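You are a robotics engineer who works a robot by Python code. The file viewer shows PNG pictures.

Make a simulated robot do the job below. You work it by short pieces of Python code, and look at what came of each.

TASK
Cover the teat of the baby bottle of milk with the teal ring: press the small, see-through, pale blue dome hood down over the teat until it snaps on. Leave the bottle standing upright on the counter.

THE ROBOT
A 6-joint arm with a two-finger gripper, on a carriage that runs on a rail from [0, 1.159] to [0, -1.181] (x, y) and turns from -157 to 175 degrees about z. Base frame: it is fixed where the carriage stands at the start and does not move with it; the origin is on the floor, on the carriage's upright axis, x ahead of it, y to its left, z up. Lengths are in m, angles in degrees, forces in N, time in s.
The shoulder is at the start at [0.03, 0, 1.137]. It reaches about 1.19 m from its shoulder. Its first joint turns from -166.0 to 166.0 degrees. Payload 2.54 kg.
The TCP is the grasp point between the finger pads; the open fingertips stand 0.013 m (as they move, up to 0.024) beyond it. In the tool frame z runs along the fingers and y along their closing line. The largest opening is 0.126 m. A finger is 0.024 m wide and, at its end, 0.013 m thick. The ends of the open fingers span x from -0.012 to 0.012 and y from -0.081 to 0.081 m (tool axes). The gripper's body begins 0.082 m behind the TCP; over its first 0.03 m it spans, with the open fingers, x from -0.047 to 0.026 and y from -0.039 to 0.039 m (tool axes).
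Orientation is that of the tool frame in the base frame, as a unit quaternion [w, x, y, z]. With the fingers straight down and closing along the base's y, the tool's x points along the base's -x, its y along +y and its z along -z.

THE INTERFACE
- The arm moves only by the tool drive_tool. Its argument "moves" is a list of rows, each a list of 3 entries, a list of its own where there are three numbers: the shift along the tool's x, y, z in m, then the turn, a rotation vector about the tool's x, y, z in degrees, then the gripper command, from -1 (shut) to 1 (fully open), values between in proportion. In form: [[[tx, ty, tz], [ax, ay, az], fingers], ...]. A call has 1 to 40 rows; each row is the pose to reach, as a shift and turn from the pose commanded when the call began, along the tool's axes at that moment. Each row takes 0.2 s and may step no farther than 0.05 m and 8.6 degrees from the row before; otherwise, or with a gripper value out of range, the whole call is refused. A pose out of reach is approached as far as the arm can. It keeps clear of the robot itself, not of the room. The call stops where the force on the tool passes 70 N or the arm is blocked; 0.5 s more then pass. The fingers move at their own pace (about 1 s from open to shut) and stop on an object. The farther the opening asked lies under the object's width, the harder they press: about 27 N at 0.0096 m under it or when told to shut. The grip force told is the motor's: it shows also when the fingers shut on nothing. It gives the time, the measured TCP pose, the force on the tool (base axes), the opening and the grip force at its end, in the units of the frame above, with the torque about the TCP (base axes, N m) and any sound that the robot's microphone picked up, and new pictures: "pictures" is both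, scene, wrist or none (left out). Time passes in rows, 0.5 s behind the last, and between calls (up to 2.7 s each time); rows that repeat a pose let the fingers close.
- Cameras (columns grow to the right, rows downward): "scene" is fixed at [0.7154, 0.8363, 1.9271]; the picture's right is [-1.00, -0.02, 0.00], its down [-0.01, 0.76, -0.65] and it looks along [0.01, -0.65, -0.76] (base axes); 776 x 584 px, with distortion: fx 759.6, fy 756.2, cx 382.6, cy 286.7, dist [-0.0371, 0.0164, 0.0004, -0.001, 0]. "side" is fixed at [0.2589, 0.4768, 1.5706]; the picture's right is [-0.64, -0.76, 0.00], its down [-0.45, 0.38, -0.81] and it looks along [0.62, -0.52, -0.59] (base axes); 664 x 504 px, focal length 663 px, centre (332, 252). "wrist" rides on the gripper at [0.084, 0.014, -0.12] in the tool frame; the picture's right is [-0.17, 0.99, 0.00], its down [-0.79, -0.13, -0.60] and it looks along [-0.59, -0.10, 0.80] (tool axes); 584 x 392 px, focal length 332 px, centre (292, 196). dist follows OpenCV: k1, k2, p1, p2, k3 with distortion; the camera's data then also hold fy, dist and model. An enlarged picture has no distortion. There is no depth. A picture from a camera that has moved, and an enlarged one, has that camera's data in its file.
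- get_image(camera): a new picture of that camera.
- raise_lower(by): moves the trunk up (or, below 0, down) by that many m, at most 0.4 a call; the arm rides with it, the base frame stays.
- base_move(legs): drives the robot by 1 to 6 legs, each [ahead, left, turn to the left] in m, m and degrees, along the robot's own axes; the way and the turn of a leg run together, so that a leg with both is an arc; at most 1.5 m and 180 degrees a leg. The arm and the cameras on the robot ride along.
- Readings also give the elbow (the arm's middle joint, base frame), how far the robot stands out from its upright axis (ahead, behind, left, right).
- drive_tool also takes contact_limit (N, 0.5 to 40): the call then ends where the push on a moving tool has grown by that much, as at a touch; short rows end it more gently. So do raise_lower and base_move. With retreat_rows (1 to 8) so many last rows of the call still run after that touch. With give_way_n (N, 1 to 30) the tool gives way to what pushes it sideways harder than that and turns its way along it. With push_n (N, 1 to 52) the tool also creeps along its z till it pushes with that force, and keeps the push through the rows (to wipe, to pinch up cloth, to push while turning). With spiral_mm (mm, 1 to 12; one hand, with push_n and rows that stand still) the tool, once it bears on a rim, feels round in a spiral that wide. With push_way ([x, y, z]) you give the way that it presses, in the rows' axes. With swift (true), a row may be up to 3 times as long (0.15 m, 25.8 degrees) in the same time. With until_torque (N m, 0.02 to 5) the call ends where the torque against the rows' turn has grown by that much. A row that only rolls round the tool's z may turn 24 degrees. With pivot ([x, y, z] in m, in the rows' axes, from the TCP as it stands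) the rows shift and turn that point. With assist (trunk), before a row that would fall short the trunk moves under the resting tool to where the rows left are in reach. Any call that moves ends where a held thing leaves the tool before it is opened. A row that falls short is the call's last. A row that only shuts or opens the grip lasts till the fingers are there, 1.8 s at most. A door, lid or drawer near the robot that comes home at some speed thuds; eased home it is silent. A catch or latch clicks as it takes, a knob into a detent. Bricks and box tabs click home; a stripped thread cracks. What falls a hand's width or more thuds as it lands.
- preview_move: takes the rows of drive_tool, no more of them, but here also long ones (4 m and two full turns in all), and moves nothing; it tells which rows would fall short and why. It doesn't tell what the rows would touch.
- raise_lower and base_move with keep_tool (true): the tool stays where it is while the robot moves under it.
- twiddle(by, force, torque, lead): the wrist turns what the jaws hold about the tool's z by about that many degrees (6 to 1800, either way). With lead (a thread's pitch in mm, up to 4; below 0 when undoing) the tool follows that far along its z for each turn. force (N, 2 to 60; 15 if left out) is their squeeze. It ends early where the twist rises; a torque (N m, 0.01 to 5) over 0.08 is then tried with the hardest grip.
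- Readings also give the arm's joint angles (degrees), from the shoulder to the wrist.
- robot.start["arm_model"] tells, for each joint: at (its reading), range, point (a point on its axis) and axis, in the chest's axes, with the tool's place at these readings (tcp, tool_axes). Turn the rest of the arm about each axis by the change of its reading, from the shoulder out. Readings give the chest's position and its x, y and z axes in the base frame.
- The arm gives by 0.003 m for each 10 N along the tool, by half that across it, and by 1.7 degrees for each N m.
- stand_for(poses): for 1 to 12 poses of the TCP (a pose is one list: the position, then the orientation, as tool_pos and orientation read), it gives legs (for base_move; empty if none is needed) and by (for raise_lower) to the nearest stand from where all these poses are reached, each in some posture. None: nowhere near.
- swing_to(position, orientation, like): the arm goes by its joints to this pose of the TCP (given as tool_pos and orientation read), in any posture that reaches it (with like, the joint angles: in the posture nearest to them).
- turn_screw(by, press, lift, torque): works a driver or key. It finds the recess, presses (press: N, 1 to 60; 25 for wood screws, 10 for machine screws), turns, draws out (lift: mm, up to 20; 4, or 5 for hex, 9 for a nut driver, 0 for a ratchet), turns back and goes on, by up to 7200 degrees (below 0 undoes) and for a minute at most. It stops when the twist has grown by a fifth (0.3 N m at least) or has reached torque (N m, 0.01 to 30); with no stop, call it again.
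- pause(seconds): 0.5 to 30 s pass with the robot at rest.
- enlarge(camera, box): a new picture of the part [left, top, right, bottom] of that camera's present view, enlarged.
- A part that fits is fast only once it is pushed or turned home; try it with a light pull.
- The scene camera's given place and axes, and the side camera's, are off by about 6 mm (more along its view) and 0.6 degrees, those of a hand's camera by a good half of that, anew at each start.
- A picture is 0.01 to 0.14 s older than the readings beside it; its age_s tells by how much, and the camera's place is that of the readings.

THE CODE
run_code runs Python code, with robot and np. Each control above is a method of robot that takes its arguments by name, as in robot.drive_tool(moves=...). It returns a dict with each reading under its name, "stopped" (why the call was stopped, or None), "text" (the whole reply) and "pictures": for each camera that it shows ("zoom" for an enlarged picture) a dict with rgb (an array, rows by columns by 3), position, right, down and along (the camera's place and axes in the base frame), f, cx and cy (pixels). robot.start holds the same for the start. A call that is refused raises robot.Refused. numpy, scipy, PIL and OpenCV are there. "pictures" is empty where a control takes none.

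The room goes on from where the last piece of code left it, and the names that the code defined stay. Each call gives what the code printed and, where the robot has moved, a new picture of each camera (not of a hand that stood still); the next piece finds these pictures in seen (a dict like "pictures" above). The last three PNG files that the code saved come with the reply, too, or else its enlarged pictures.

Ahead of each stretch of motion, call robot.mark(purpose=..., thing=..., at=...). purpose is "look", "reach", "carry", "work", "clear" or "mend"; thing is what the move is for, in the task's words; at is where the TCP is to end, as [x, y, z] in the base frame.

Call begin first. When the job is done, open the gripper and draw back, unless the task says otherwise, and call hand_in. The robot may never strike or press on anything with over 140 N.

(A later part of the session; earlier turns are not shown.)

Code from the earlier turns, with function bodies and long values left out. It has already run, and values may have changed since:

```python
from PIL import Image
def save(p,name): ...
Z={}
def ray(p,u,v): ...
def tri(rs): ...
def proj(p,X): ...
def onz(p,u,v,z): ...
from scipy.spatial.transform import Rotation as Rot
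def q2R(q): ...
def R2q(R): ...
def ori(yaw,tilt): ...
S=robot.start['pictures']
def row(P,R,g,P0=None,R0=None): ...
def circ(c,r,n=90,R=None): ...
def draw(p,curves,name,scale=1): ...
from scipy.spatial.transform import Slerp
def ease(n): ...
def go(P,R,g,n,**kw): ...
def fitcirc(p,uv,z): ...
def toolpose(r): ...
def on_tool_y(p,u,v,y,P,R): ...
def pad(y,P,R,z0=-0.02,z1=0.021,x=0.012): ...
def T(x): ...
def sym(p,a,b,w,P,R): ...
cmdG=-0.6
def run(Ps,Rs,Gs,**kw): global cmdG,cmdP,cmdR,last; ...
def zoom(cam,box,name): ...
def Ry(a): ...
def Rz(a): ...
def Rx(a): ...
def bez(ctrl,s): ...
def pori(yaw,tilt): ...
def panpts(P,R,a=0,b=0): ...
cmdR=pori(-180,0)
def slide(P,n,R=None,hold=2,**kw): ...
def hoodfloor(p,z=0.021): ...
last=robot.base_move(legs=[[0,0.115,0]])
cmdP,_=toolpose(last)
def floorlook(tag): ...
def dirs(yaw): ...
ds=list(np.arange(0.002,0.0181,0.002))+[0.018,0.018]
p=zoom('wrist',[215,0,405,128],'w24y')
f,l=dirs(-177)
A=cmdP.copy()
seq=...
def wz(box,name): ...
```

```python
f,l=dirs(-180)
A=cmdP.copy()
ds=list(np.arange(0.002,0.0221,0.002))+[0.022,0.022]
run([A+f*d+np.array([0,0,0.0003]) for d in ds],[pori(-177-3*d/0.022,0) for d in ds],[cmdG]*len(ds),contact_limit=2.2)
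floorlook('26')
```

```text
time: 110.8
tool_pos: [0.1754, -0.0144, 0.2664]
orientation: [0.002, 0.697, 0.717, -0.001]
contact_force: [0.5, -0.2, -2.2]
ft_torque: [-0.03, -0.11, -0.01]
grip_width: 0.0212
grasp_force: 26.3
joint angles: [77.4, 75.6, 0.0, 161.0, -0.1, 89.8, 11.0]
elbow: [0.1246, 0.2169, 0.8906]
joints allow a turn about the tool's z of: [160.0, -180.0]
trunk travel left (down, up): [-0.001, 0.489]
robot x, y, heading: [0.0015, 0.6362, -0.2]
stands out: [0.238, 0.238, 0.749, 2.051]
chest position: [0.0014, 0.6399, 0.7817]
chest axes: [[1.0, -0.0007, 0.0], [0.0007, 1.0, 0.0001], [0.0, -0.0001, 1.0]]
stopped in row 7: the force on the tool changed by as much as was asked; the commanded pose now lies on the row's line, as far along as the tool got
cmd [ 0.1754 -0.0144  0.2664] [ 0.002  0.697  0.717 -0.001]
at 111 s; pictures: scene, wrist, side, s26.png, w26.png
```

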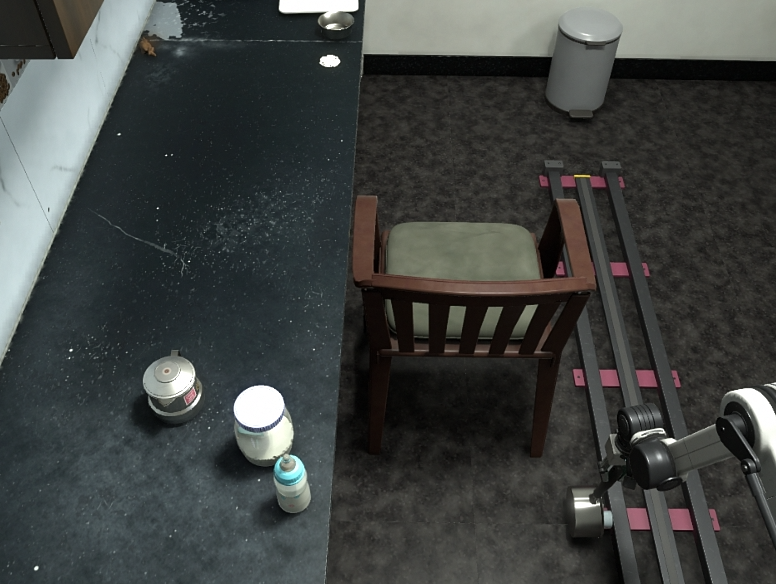

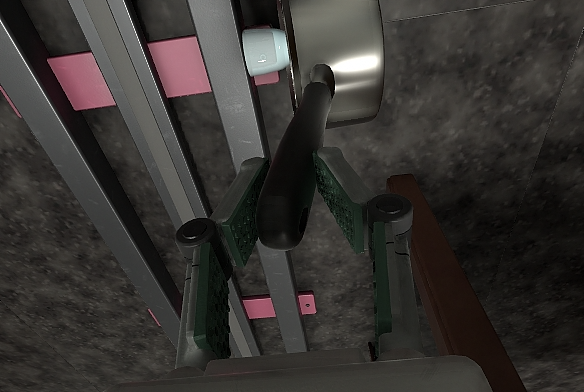

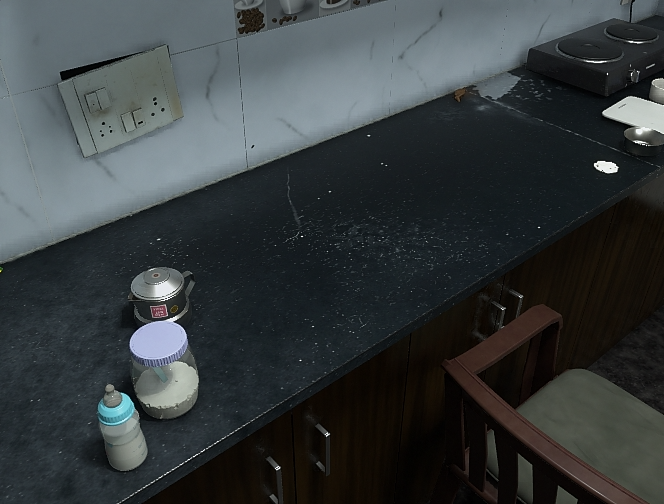

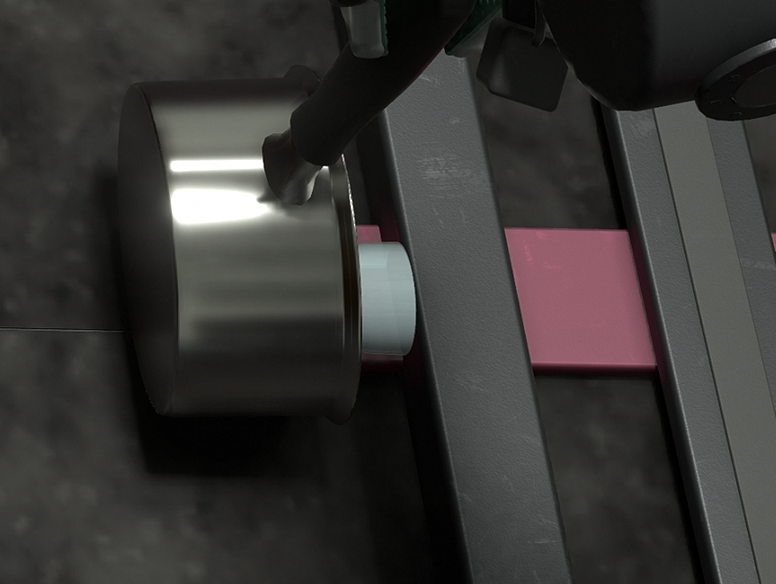

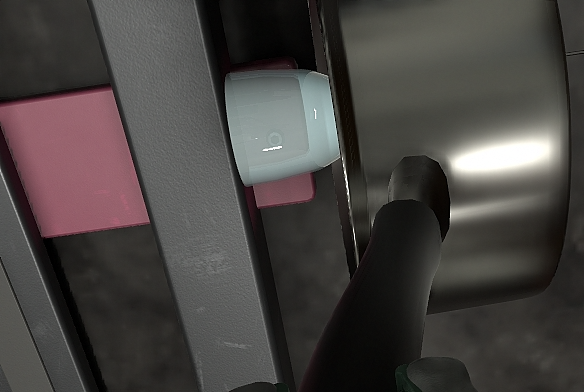

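```python
cmdR=pori(-178.4,0)
A=cmdP.copy()
ds=list(np.arange(0.002,0.0221,0.0025))+[0.023,0.023]
run([A+f*d for d in ds],[pori(-178.4-1.6*d/0.023,0) for d in ds],[cmdG]*len(ds),contact_limit=3)
floorlook('27')
```

```text
time: 112.0
tool_pos: [0.173, -0.0142, 0.2656]
orientation: [0.003, 0.7, 0.714, 0.0]
contact_force: [1.4, -1.0, -2.9]
ft_torque: [-0.04, -0.12, -0.01]
grip_width: 0.0212
grasp_force: 26.6
joint angles: [77.7, 75.6, 0.0, 161.1, 0.1, 89.7, 11.2]
elbow: [0.1222, 0.2142, 0.892]
joints allow a turn about the tool's z of: [160.0, -180.0]
trunk travel left (down, up): [-0.001, 0.489]
robot x, y, heading: [0.0015, 0.6362, -0.2]
stands out: [0.238, 0.238, 0.749, 2.051]
chest position: [0.0014, 0.6398, 0.7817]
chest axes: [[1.0, -0.0007, 0.0], [0.0007, 1.0, 0.0001], [0.0, -0.0001, 1.0]]
stopped in row 4: the force on the tool changed by as much as was asked; the commanded pose now lies on the row's line, as far along as the tool got
cmd [ 0.173  -0.0142  0.2656] [0.003  0.7001 0.7141 0.    ]
at 112 s; pictures: scene, wrist, side, s27.png, w27.png
```

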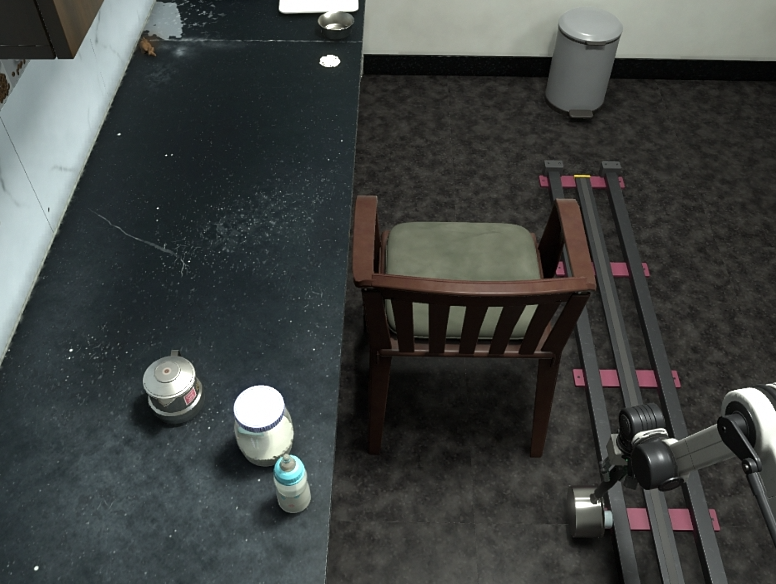

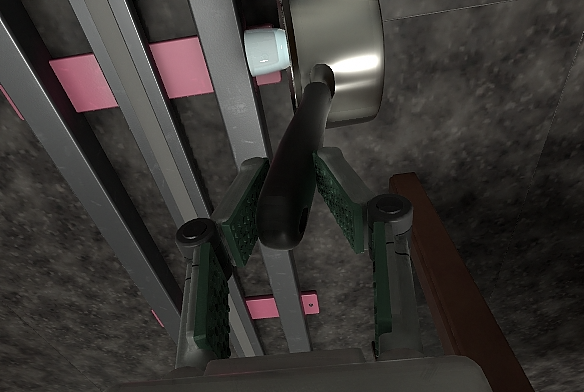

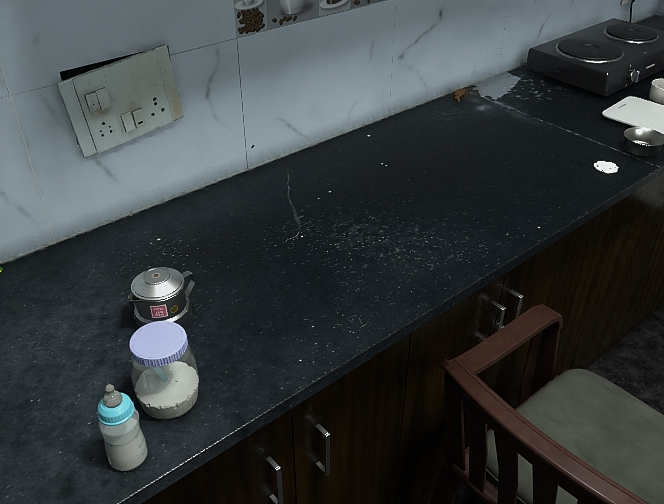

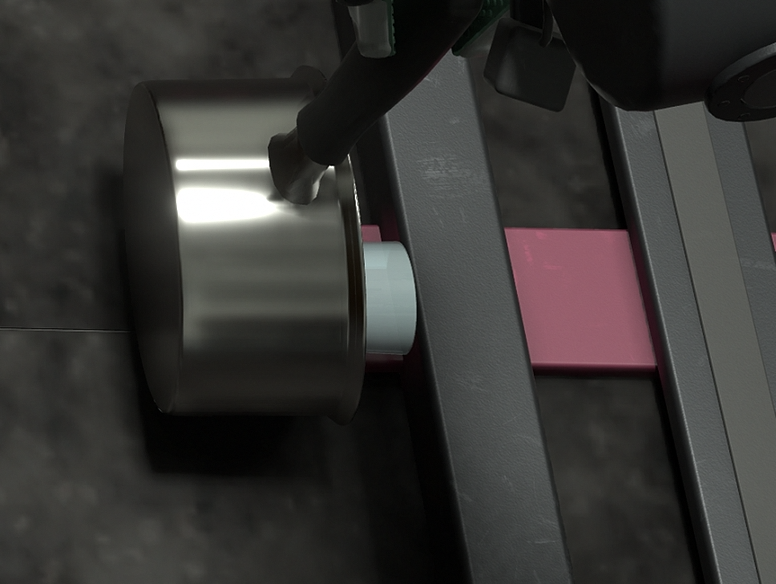

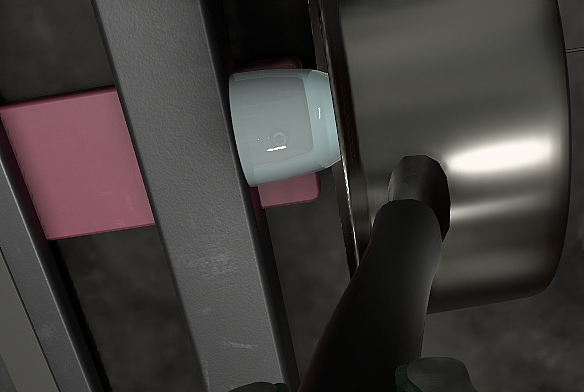

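```python
cmdR=pori(-178.7,0); A=cmdP.copy()
seq=[(0.001,0,0.0004),(0.002,0.002,0.0006),(0.003,0.003,0.0006),(0.004,0,0.0006),(0.005,-0.003,0.0006),(0.006,-0.002,0.0006),(0.007,0,0.0006),(0.007,0,0.0006),(0.007,0,0.0006),(0.007,0,0.0006)]
run([A+f*a+l*b+np.array([0,0,c]) for a,b,c in seq],[cmdR]*len(seq),[cmdG]*len(seq))
floorlook('28'); wz([225,15,335,89],'w28z')
```

```text
time: 114.1
tool_pos: [0.1662, -0.013, 0.2653]
orientation: [0.002, 0.7, 0.714, 0.0]
contact_force: [1.0, -1.0, -3.5]
mean force: [0.25, 0.33, -2.34]
ft_torque: [0.03, -0.04, 0.0]
grip_width: 0.0212
grasp_force: 27.2
joint angles: [78.3, 75.5, 0.0, 161.2, 0.0, 89.8, 10.5]
elbow: [0.118, 0.2158, 0.892]
joints allow a turn about the tool's z of: [160.0, -180.0]
trunk travel left (down, up): [-0.001, 0.489]
robot x, y, heading: [0.0015, 0.6362, -0.2]
stands out: [0.238, 0.238, 0.749, 2.051]
chest position: [0.0014, 0.6399, 0.7817]
chest axes: [[1.0, -0.0007, 0.0], [0.0007, 1.0, 0.0001], [0.0, -0.0001, 1.0]]
cmd [ 0.166  -0.0142  0.2662] [0.     0.699  0.7151 0.    ]
at 114 s; pictures: scene, wrist, side, s28.png, w28.png, w28z.png
```

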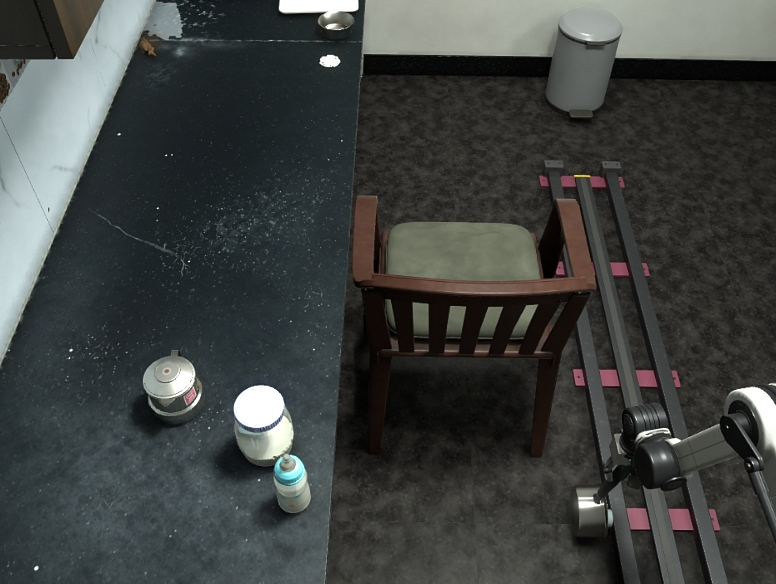

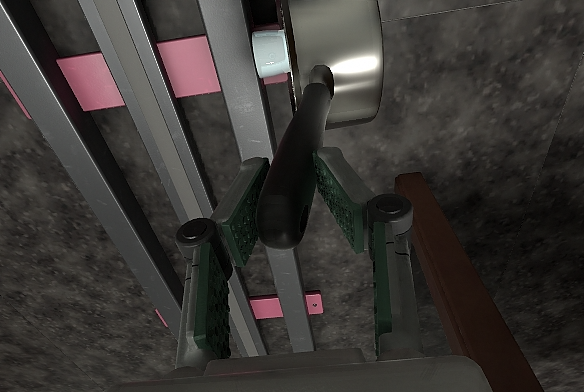

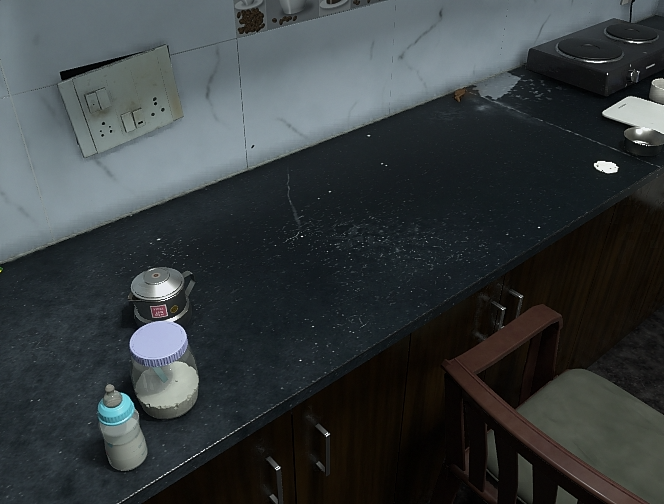

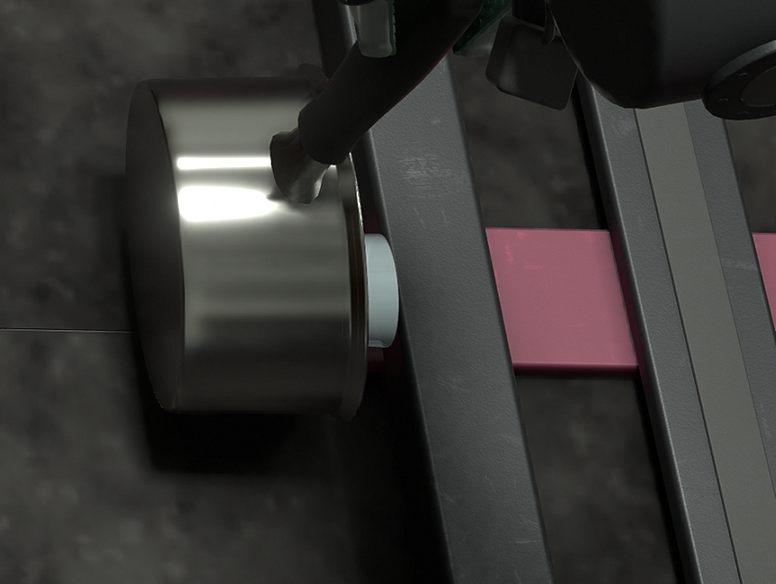

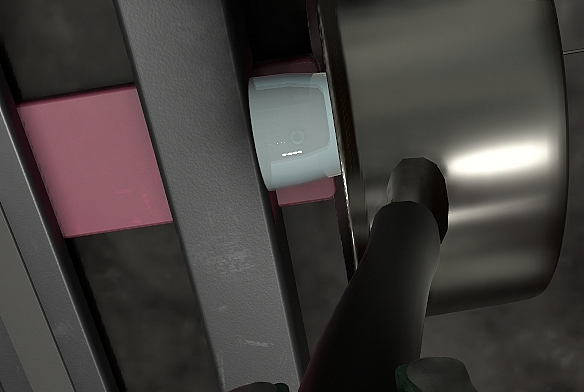

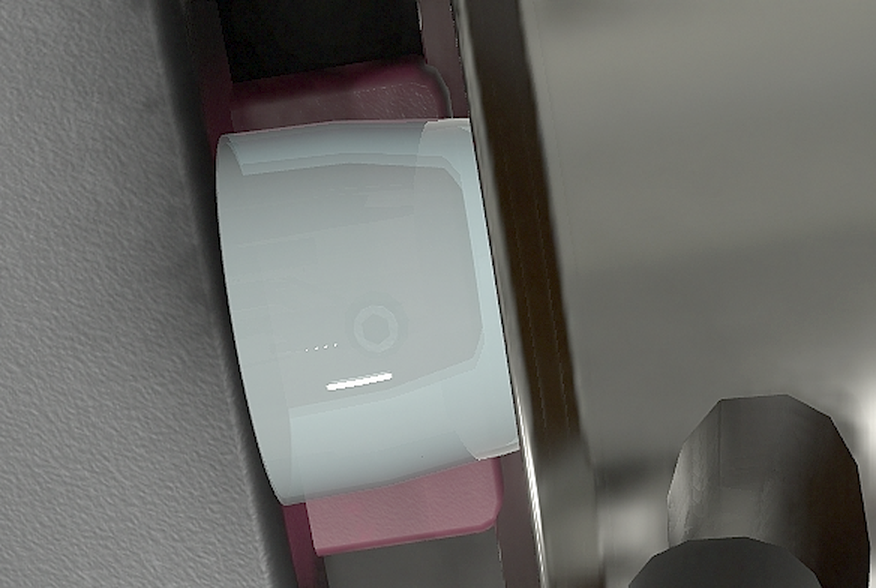

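```python
print('lip',onz(Z['w28z'],430/1.5,60/1.5,0.006),'rail',onz(Z['w28z'],232/1.5,110/1.5,0.01))
A=cmdP.copy()
ds=list(np.arange(0.002,0.0221,0.002))+[0.022,0.022]
run([A+f*d+np.array([0,0,0.0003]) for d in ds],[pori(-178.7-1.3*d/0.022,0) for d in ds],[cmdG]*len(ds),contact_limit=5.5)
floorlook('29'); wz([225,15,335,89],'w29z')
```

```text
lip [0.15490267 0.0121064  0.006     ] rail [0.12876274 0.01072884 0.01      ]
time: 116.9
tool_pos: [0.1447, -0.0138, 0.2674]
orientation: [0.0, 0.709, 0.705, -0.003]
contact_force: [0.1, 0.2, -3.4]
mean force: [0.5, 0.01, -3.19]
ft_torque: [0.02, 0.02, 0.0]
grip_width: 0.0212
grasp_force: 26.6
joint angles: [80.0, 75.3, 0.0, 161.8, -0.2, 89.9, 10.3]
elbow: [0.107, 0.2138, 0.8942]
joints allow a turn about the tool's z of: [160.0, -180.0]
trunk travel left (down, up): [-0.001, 0.489]
robot x, y, heading: [0.0015, 0.6362, -0.2]
stands out: [0.238, 0.238, 0.749, 2.051]
chest position: [0.0014, 0.6398, 0.7816]
chest axes: [[1.0, -0.0007, 0.0], [0.0007, 1.0, 0.0001], [0.0, -0.0001, 1.0]]
cmd [ 0.144  -0.0142  0.2665] [0.     0.7071 0.7071 0.    ]
at 117 s; pictures: scene, wrist, side, s29.png, w29.png, w29z.png
```

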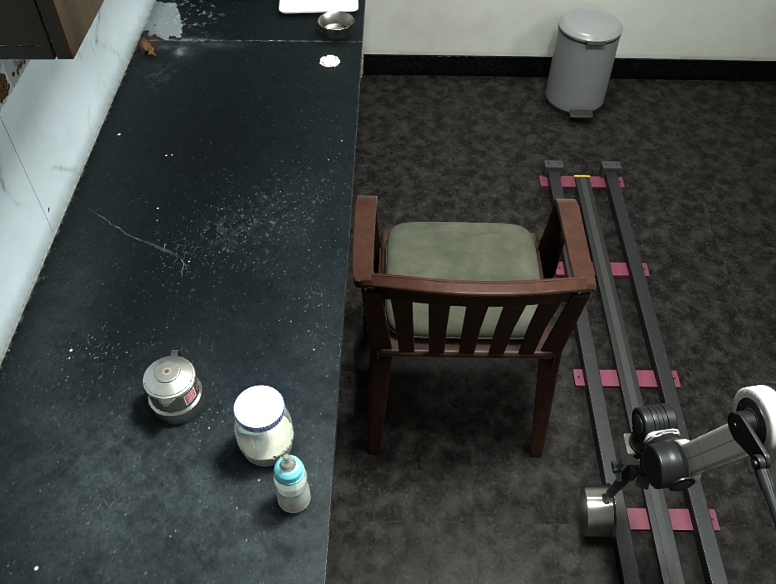

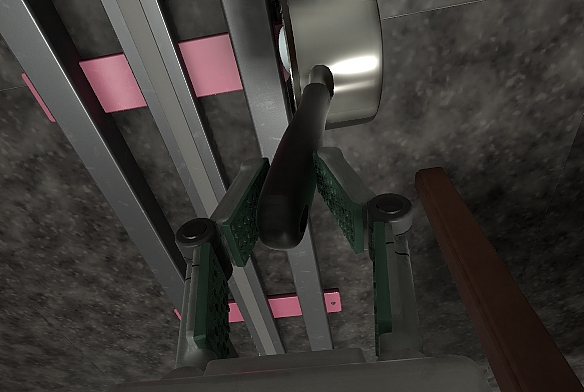

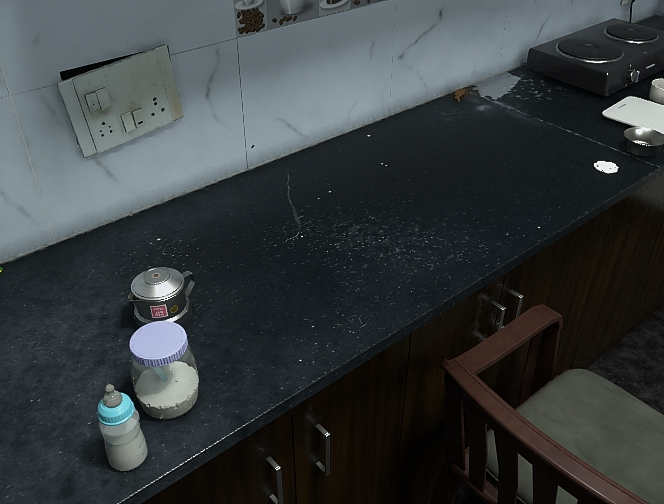

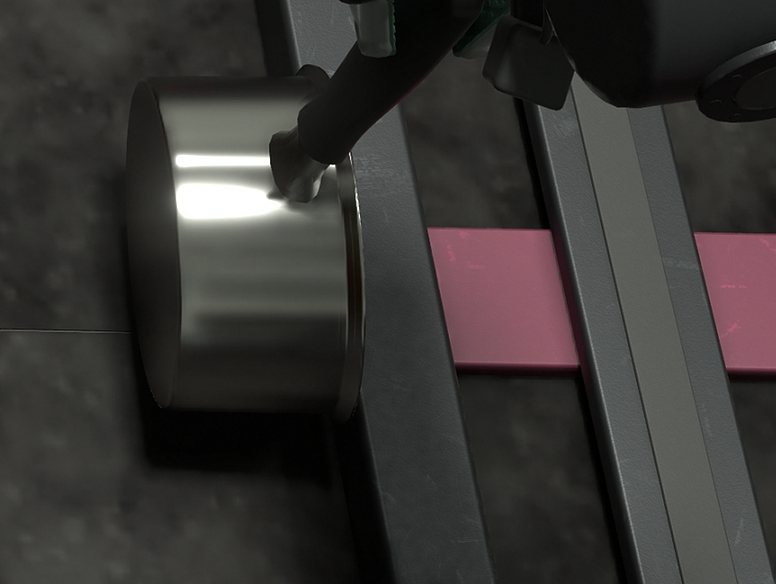

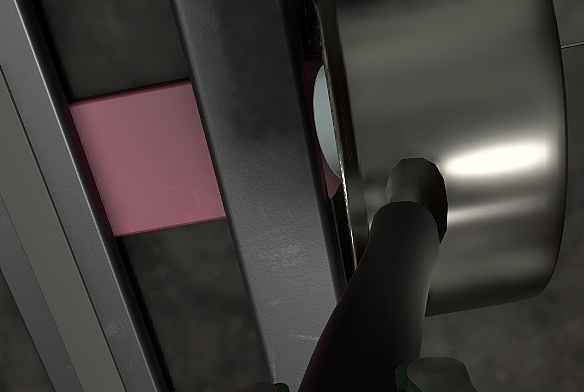

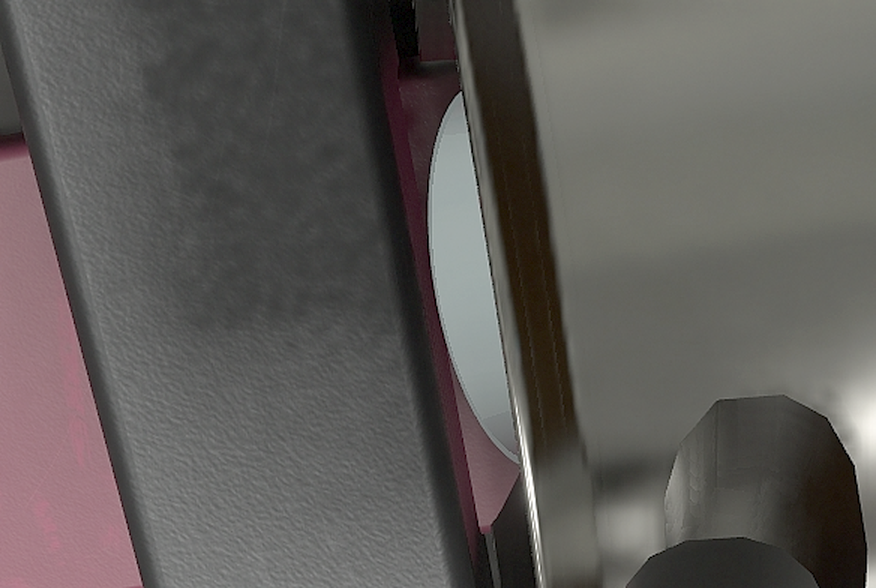

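```python
LIP=np.array([0,-0.012,0.266])
L0=cmdP+cmdR.apply(LIP)
s=ease(24); Ps=[];Rs=[]
for k in s:
    th=52*k; R=pori(-180,th)
    Lp=L0+np.array([0.004*min(1,k*8)-0.03*k**3,0.03*k**2,0.09*np.sin(np.radians(th))+0.003*min(1,k*20)+0.22*k**2])
    Ps.append(Lp-R.apply(LIP));Rs.append(R)
print(np.round(Ps,3)[::4],np.linalg.norm(np.diff(Ps,axis=0),axis=1).max())
pv=robot.preview_move(moves=[row(P,R,-1) for P,R in zip(Ps,Rs)])['text'];print(pv)
if 'every row is in reach' in pv:
    robot.mark(purpose='mend',thing='fallen hood, in the saucepan, back to the counter',at=[0.715,0.03,0.907])
    run(Ps,Rs,[cmdG]*len(Ps))
    zoom('scene',[520,400,720,560],'s30')
```

```text
[[ 0.145 -0.014  0.267]
 [ 0.172 -0.014  0.278]
 [ 0.22  -0.011  0.302]
 [ 0.272 -0.005  0.344]
 [ 0.307  0.005  0.396]
 [ 0.321  0.014  0.438]] 0.01710713899211017
would fall short: row 21, 22, 23, 24 (row 21: joint 5 at its end (1 is at the shoulder); short by 0.01 m and 3.0 degrees; no clear posture reaches the last pose from here; it does with the tool turned by [0.0, -15.0, 0.0] degrees about the base axes; with assist the robot looks for a place from which the rows are in reach)
at 117 s; pictures: scene, wrist, side
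```

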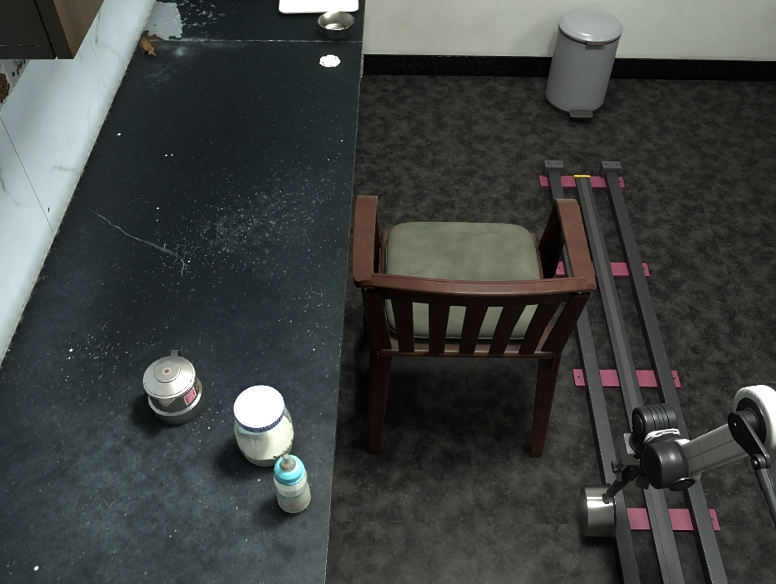

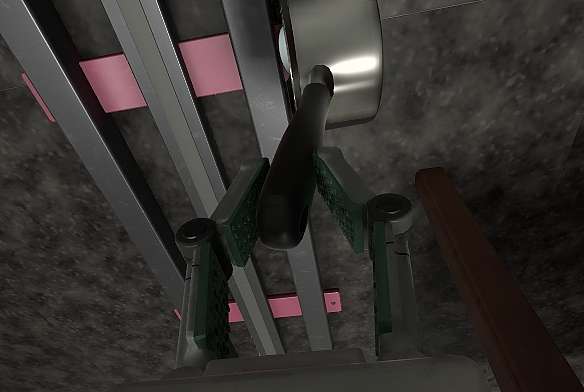

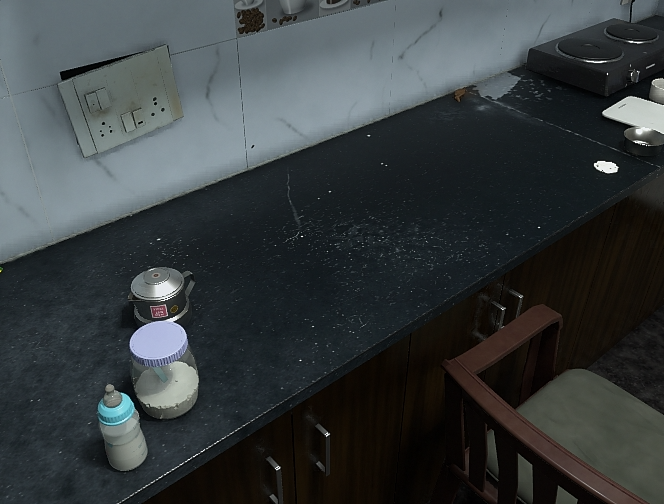

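```python
s=ease(26); Ps=[];Rs=[]
for k in s:
    th=50*k; R0_=pori(-180,th)
    Lp=L0+np.array([0.004*min(1,k*8)-0.03*k**3,0.06*k**2,0.09*np.sin(np.radians(th))+0.003*min(1,k*20)+0.26*k**2])
    Ps.append(Lp-R0_.apply(LIP));Rs.append(pori(-180+25*k**2.5,th))
for P,R in list(zip(Ps,Rs))[::3]:
    X=np.vstack(panpts(P,R,2,0)); print(P.round(3),X.min(0).round(3),X.max(0).round(3))
pv=robot.preview_move(moves=[row(P,R,-1) for P,R in zip(Ps,Rs)])['text'];print(pv)
if 'every row is in reach' in pv:
    robot.mark(purpose='mend',thing='fallen hood, in the saucepan, back to the counter',at=[0.715,0.03,0.907])
    run(Ps,Rs,[cmdG]*len(Ps))
    zoom('scene',[520,400,720,560],'s30')
```

```text
[ 0.145 -0.014  0.267] [ 0.134 -0.084  0.007] [0.214 0.056 0.147]
[ 0.159 -0.014  0.274] [ 0.136 -0.084  0.015] [0.222 0.056 0.154]
[ 0.187 -0.012  0.285] [ 0.138 -0.083  0.023] [0.236 0.057 0.168]
[ 0.22  -0.008  0.308] [ 0.138 -0.079  0.044] [0.251 0.06  0.194]
[0.256 0.001 0.343] [ 0.136 -0.076  0.084] [0.264 0.064 0.236]
[0.285 0.013 0.387] [ 0.132 -0.074  0.139] [0.272 0.067 0.291]
[0.304 0.027 0.434] [ 0.127 -0.077  0.2  ] [0.275 0.068 0.348]
[0.314 0.039 0.473] [ 0.124 -0.082  0.251] [0.275 0.065 0.395]
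[0.317 0.045 0.493] [ 0.123 -0.085  0.279] [0.275 0.063 0.42 ]
every row is in reach
time: 122.5
tool_pos: [0.3179, 0.0461, 0.4941]
orientation: [-0.228, 0.49, 0.762, -0.357]
contact_force: [-0.4, -0.3, -4.4]
ft_torque: [0.14, -0.42, -0.02]
grip_width: 0.0212
grasp_force: 26.8
joint angles: [48.9, 59.8, 0.0, 150.9, -48.9, 102.6, 10.9]
elbow: [0.2852, 0.3474, 1.0043]
joints allow a turn about the tool's z of: [160.0, -180.0]
trunk travel left (down, up): [-0.001, 0.489]
robot x, y, heading: [0.0015, 0.6362, -0.2]
stands out: [0.547, 0.238, 0.749, 2.051]
chest position: [0.0014, 0.6398, 0.7816]
chest axes: [[1.0, -0.0007, 0.0], [0.0007, 1.0, 0.0002], [0.0, -0.0002, 1.0]]
cmd [0.3175 0.0458 0.4942] [-0.2271  0.487   0.7644 -0.3564]
at 122 s; pictures: scene, wrist, side, s30.png
```

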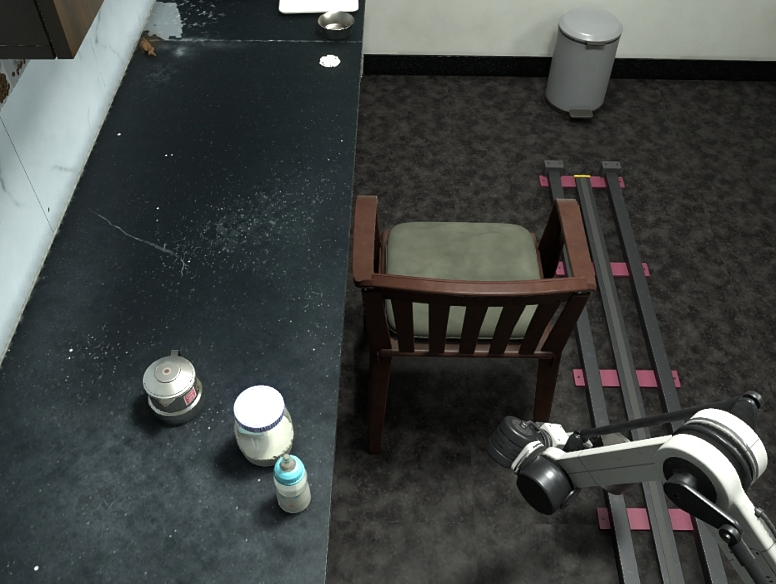

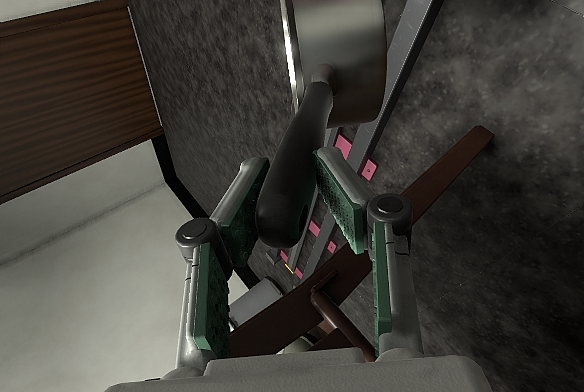

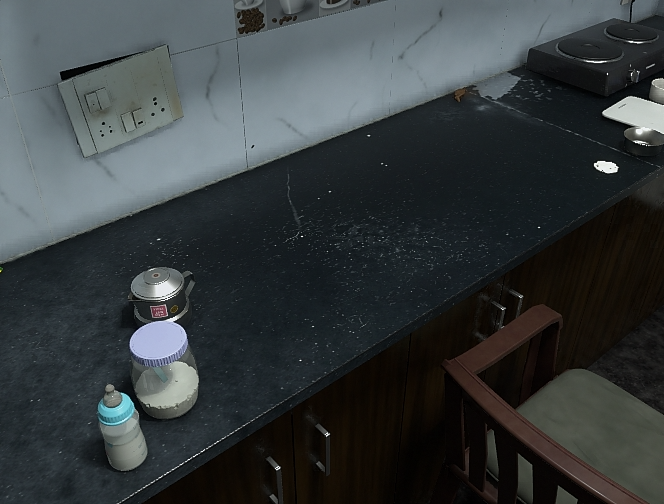

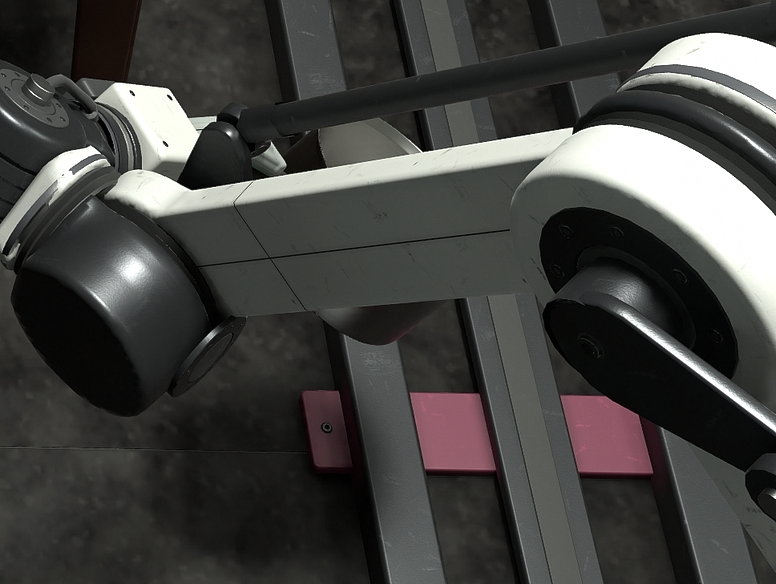

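```python
s=ease(40)
E=np.array([0.54,0.40,1.10])
Ps=bez([cmdP,[0.36,0.18,0.62],[0.48,0.30,0.95],E],s)
Rs=[pori(-155+90*k,50+6*k) for k in s]
for P,R in list(zip(Ps,Rs))[::4]:
    X=np.vstack(panpts(P,R,2,0)); print(P.round(3),X.min(0).round(3),X.max(0).round(3))
pv=robot.preview_move(moves=[row(P,R,-1) for P,R in zip(Ps,Rs)])['text'];print(pv)
if 'every row is in reach' in pv:
    run(Ps,Rs,[cmdG]*len(Ps))
    u,v=proj(S['scene'],cmdP+cmdR.apply([0,0.03,0.19])); zoom('scene',[u-80,v-60,u+80,v+60],'s31')
```

```text
[0.318 0.047 0.495] [ 0.123 -0.085  0.281] [0.276 0.063 0.422]
[0.324 0.065 0.514] [ 0.132 -0.074  0.3  ] [0.285 0.075 0.441]
[0.34  0.102 0.559] [ 0.156 -0.052  0.347] [0.308 0.098 0.487]
[0.365 0.149 0.629] [ 0.195 -0.026  0.419] [0.347 0.127 0.558]
[0.396 0.199 0.717] [0.251 0.005 0.51 ] [0.4   0.158 0.648]
[0.432 0.249 0.815] [0.319 0.04  0.61 ] [0.462 0.193 0.747]
[0.467 0.297 0.91 ] [0.39  0.08  0.708] [0.53  0.232 0.845]
[0.499 0.339 0.994] [0.455 0.122 0.794] [0.594 0.274 0.929]
[0.523 0.373 1.056] [0.499 0.16  0.858] [0.642 0.312 0.993]
[0.537 0.395 1.092] [0.524 0.186 0.895] [0.67  0.338 1.029]
every row is in reach
time: 130.9
tool_pos: [0.5436, 0.4003, 1.0984]
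orientation: [0.097, -0.188, 0.863, -0.459]
contact_force: [0.4, 0.0, -3.5]
ft_torque: [0.41, 0.16, 0.0]
grip_width: 0.0216
grasp_force: 26.9
joint angles: [7.9, -9.8, 0.0, 88.9, -51.5, 63.8, -19.6]
elbow: [-0.044, 0.6483, 1.2248]
joints allow a turn about the tool's z of: [190.0, -150.0]
trunk travel left (down, up): [-0.001, 0.489]
robot x, y, heading: [0.0015, 0.6362, -0.2]
stands out: [0.568, 0.238, 0.749, 2.051]
chest position: [0.0015, 0.6399, 0.7816]
chest axes: [[1.0, -0.0007, -0.0002], [0.0007, 1.0, 0.0001], [0.0002, -0.0001, 1.0]]
cmd [0.54 0.4  1.1 ] [ 0.1016 -0.1911  0.862  -0.4583]
at 131 s; pictures: scene, wrist, side, s31.png
```

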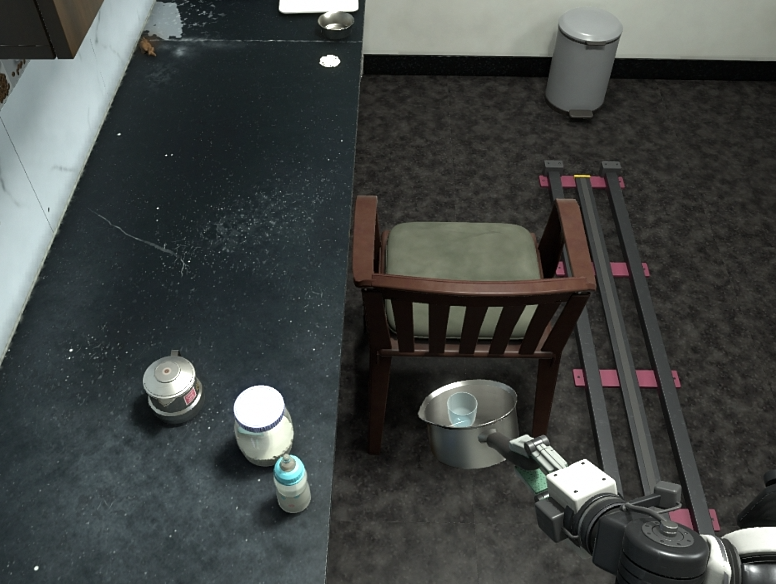

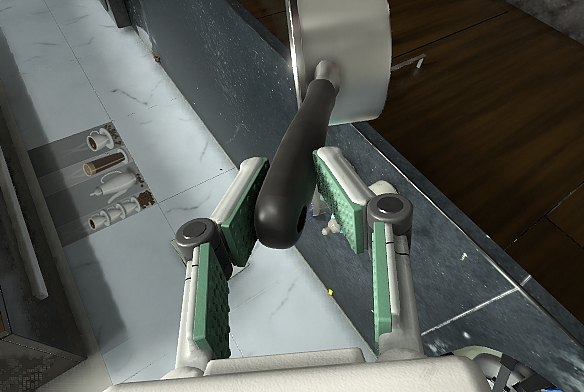

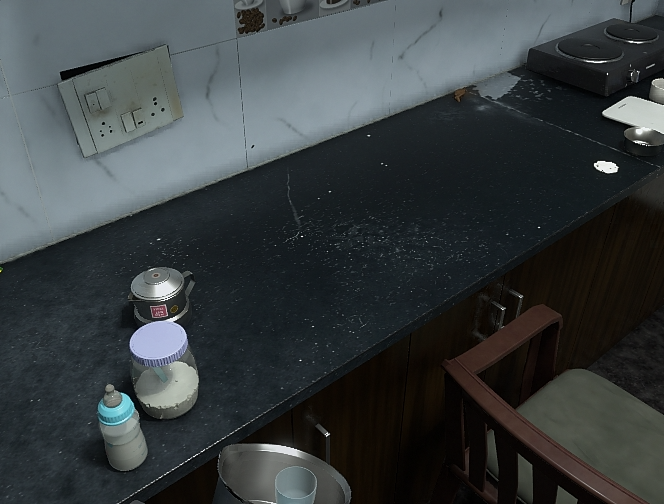

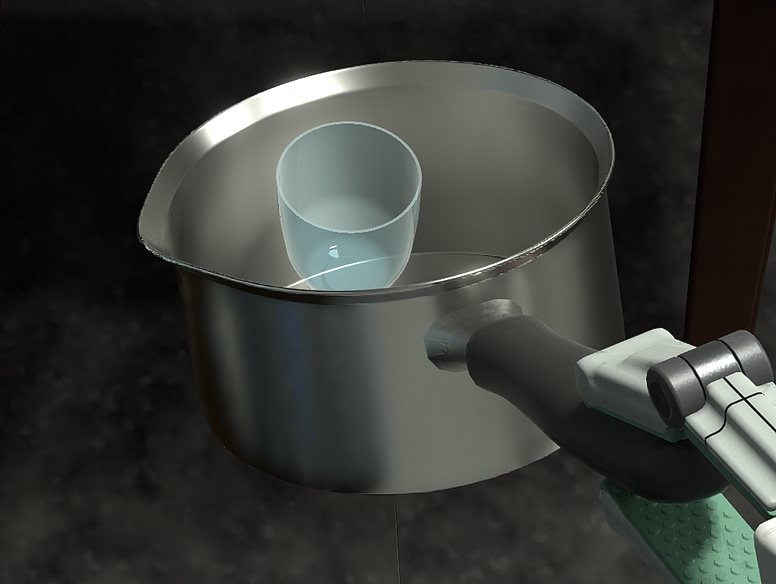

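```python
last=robot.base_move(legs=[[0,-0.52,0]]); print(last['text'])
if not last['stopped']:
    last=robot.raise_lower(by=0.24,keep_tool=True); print(last['text'])
cmdP,cmdR=toolpose(last); L32=last
def zat(cam,X,hw,name):
    p=S[cam]; u,v=proj(p,X); H_,W_=p['rgb'].shape[:2]; hh=hw*H_/W_
    u=np.clip(u,hw,W_-hw); v=np.clip(v,hh,H_-hh); return zoom(cam,[u-hw,v-hh,u+hw,v+hh],name)
X=cmdP+cmdR.apply([0,0.02,0.15]); zat('scene',X,100,'s32'); zat('side',X,130,'d32')
```

```text
time: 134.0
tool_pos: [0.5399, -0.125, 1.0979]
orientation: [0.095, -0.182, 0.864, -0.46]
contact_force: [0.2, -0.4, -4.3]
ft_torque: [0.44, 0.17, 0.02]
grip_width: 0.0216
grasp_force: 26.7
joint angles: [7.8, -9.8, 0.0, 89.0, -51.6, 63.9, -19.5]
elbow: [-0.0457, 0.1299, 1.2224]
trunk travel left (down, up): [-0.001, 0.489]
robot x, y, heading: [-0.0033, 0.1201, -0.6]
stands out: [0.567, 0.238, 1.271, 1.532]
chest position: [-0.0005, 0.1195, 0.781]
chest axes: [[0.9999, -0.0104, -0.0002], [0.0104, 0.9999, 0.0002], [0.0002, -0.0002, 1.0]]
time: 138.2
tool_pos: [0.5408, -0.1231, 1.0959]
orientation: [0.095, -0.182, 0.864, -0.46]
contact_force: [-0.1, 0.7, -4.0]
ft_torque: [0.44, 0.14, -0.05]
grip_width: 0.0216
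grasp_force: 26.7
joint angles: [7.8, 0.1, 0.0, 125.6, -51.6, 63.9, -19.5]
elbow: [0.0319, 0.1203, 1.4684]
trunk travel left (down, up): [-0.241, 0.249]
robot x, y, heading: [-0.0033, 0.1197, -0.6]
stands out: [0.568, 0.238, 1.271, 1.531]
chest position: [-0.0003, 0.1183, 1.0206]
chest axes: [[0.9999, -0.0104, -0.0002], [0.0104, 0.9999, 0.0001], [0.0002, -0.0001, 1.0]]
at 138 s; pictures: scene, wrist, side, s32.png, d32.png
```

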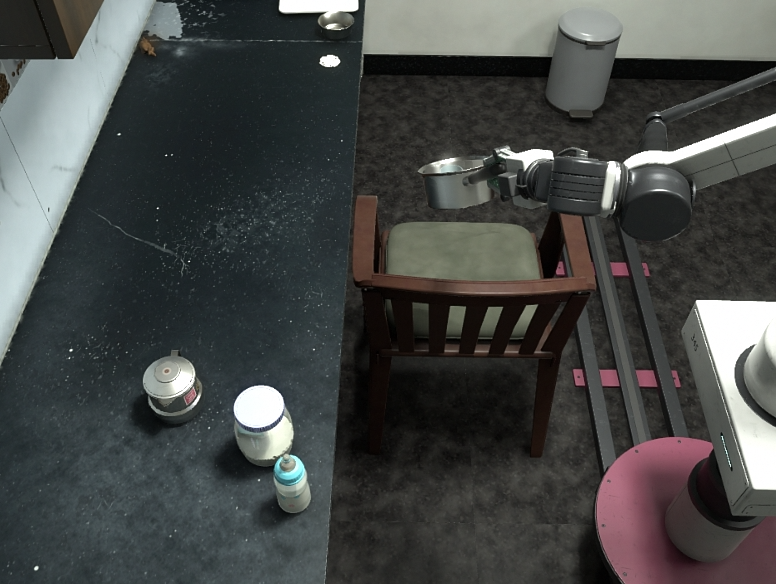

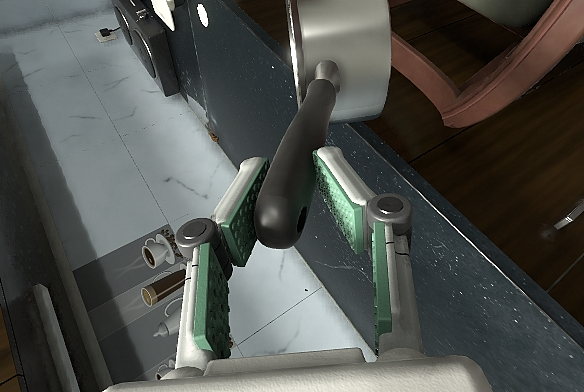

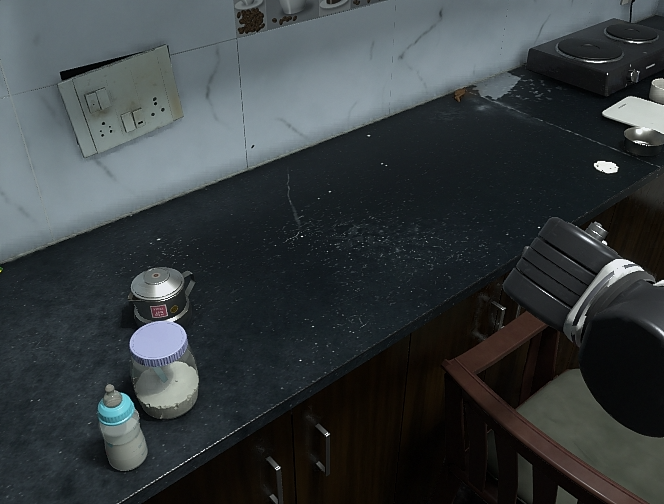

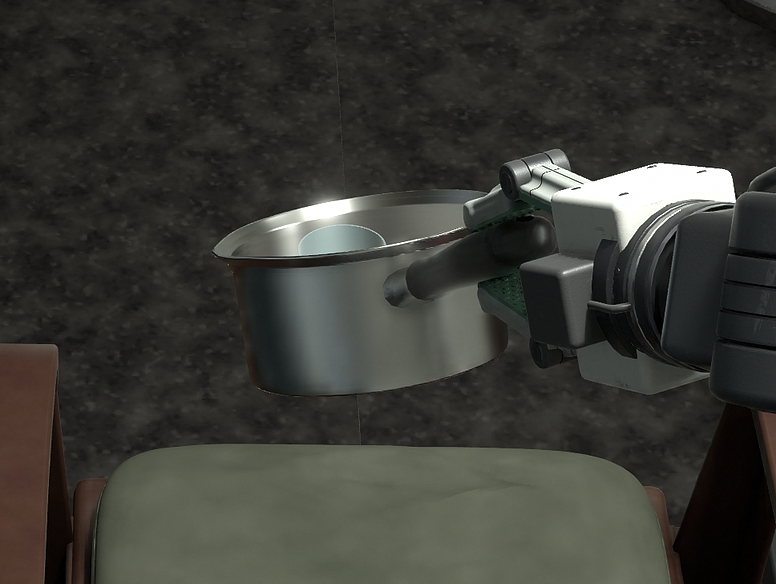

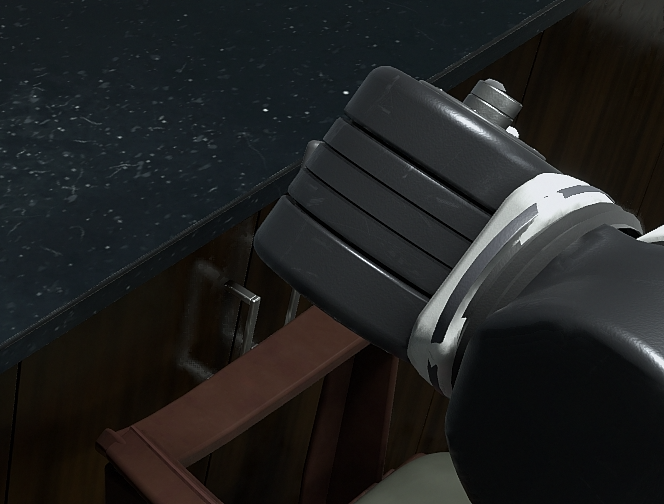

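```python
s=ease(26)
E=np.array([0.76,0.06,0.914])
Ps=bez([cmdP,[0.64,-0.04,1.07],[0.76,0.06,1.0],E],s)
Rend=pori(-45,87); sl=Slerp([0,1],Rot.concatenate([cmdR,Rend]))
Rs=[sl(min(1,k*1.0)) for k in 1-(1-s)**1.4]
for P,R in list(zip(Ps,Rs))[1::3]:
    X=np.vstack(panpts(P,R,1,7)); print(P.round(3),X.min(0).round(3),X.max(0).round(3))
pv=robot.preview_move(moves=[row(P,R,-1) for P,R in zip(Ps,Rs)]+[row(E-[0,0,0.02],Rend,-1)])['text'];print(pv)
if 'every row is in reach' in pv:
    robot.mark(purpose='mend',thing='saucepan with the hood, onto the counter',at=[0.76,0.06,0.902])
    run(Ps,Rs,[cmdG]*len(Ps))
    A=cmdP.copy(); ds=list(np.arange(0.0015,0.0131,0.0015))+[0.013]*3
    run([A-[0,0,d] for d in ds],[cmdR]*len(ds),[cmdG]*len(ds),contact_limit=5); L33=last
    X=cmdP+cmdR.apply([0,0.02,0.12]); zat('scene',X,110,'s33'); zat('side',X,130,'d33')
```

```text
[ 0.545 -0.12   1.095] [ 0.513 -0.336  0.898] [ 0.659 -0.183  1.033]
[ 0.565 -0.103  1.089] [ 0.542 -0.323  0.902] [ 0.688 -0.171  1.032]
[ 0.598 -0.075  1.077] [ 0.591 -0.3    0.907] [ 0.736 -0.149  1.029]
[ 0.641 -0.04   1.057] [ 0.652 -0.267  0.909] [ 0.795 -0.119  1.022]
[ 0.685 -0.002  1.029] [ 0.714 -0.229  0.905] [ 0.854 -0.085  1.006]
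[0.724 0.03  0.995] [ 0.764 -0.193  0.891] [ 0.904 -0.053  0.982]
[0.75  0.052 0.957] [ 0.796 -0.168  0.867] [ 0.936 -0.029  0.951]
[0.759 0.059 0.926] [ 0.808 -0.159  0.842] [ 0.947 -0.019  0.923]
[0.76  0.06  0.914] [ 0.809 -0.158  0.832] [ 0.949 -0.018  0.912]
every row is in reach
time: 144.5
tool_pos: [0.7584, 0.059, 0.9153]
orientation: [0.262, -0.279, 0.67, -0.636]
contact_force: [-0.1, -0.6, -4.1]
ft_torque: [0.49, 0.41, -0.01]
grip_width: 0.0216
grasp_force: 26.2
joint angles: [-11.4, 48.5, 0.0, 160.5, -86.2, 55.8, -2.2]
elbow: [0.3601, 0.181, 1.3158]
joints allow a turn about the tool's z of: [170.0, -170.0]
trunk travel left (down, up): [-0.241, 0.249]
robot x, y, heading: [-0.0033, 0.1197, -0.6]
stands out: [0.787, 0.238, 1.271, 1.531]
chest position: [-0.0002, 0.1183, 1.0205]
chest axes: [[0.9999, -0.0104, -0.0002], [0.0104, 0.9999, 0.0], [0.0002, 0.0, 1.0]]
cmd [0.76  0.06  0.914] [ 0.2634 -0.2776  0.6702 -0.636 ]
time: 146.9
tool_pos: [0.759, 0.0605, 0.903]
orientation: [0.263, -0.278, 0.663, -0.643]
contact_force: [-0.5, 0.7, -0.2]
mean force: [-0.74, 0.9, 0.23]
ft_torque: [-0.17, 0.18, -0.01]
grip_width: 0.0216
grasp_force: 26.7
joint angles: [-11.5, 50.7, 0.0, 162.1, -87.6, 55.9, -1.9]
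elbow: [0.3695, 0.1864, 1.3046]
joints allow a turn about the tool's z of: [170.0, -170.0]
trunk travel left (down, up): [-0.241, 0.249]
robot x, y, heading: [-0.0033, 0.1197, -0.6]
stands out: [0.787, 0.238, 1.271, 1.531]
chest position: [-0.0004, 0.1184, 1.0206]
chest axes: [[0.9999, -0.0104, 0.0], [0.0104, 0.9999, -0.0001], [0.0, 0.0001, 1.0]]
cmd [0.76  0.06  0.901] [ 0.2634 -0.2776  0.6702 -0.636 ]
at 147 s; pictures: scene, wrist, side, s33.png, d33.png
```

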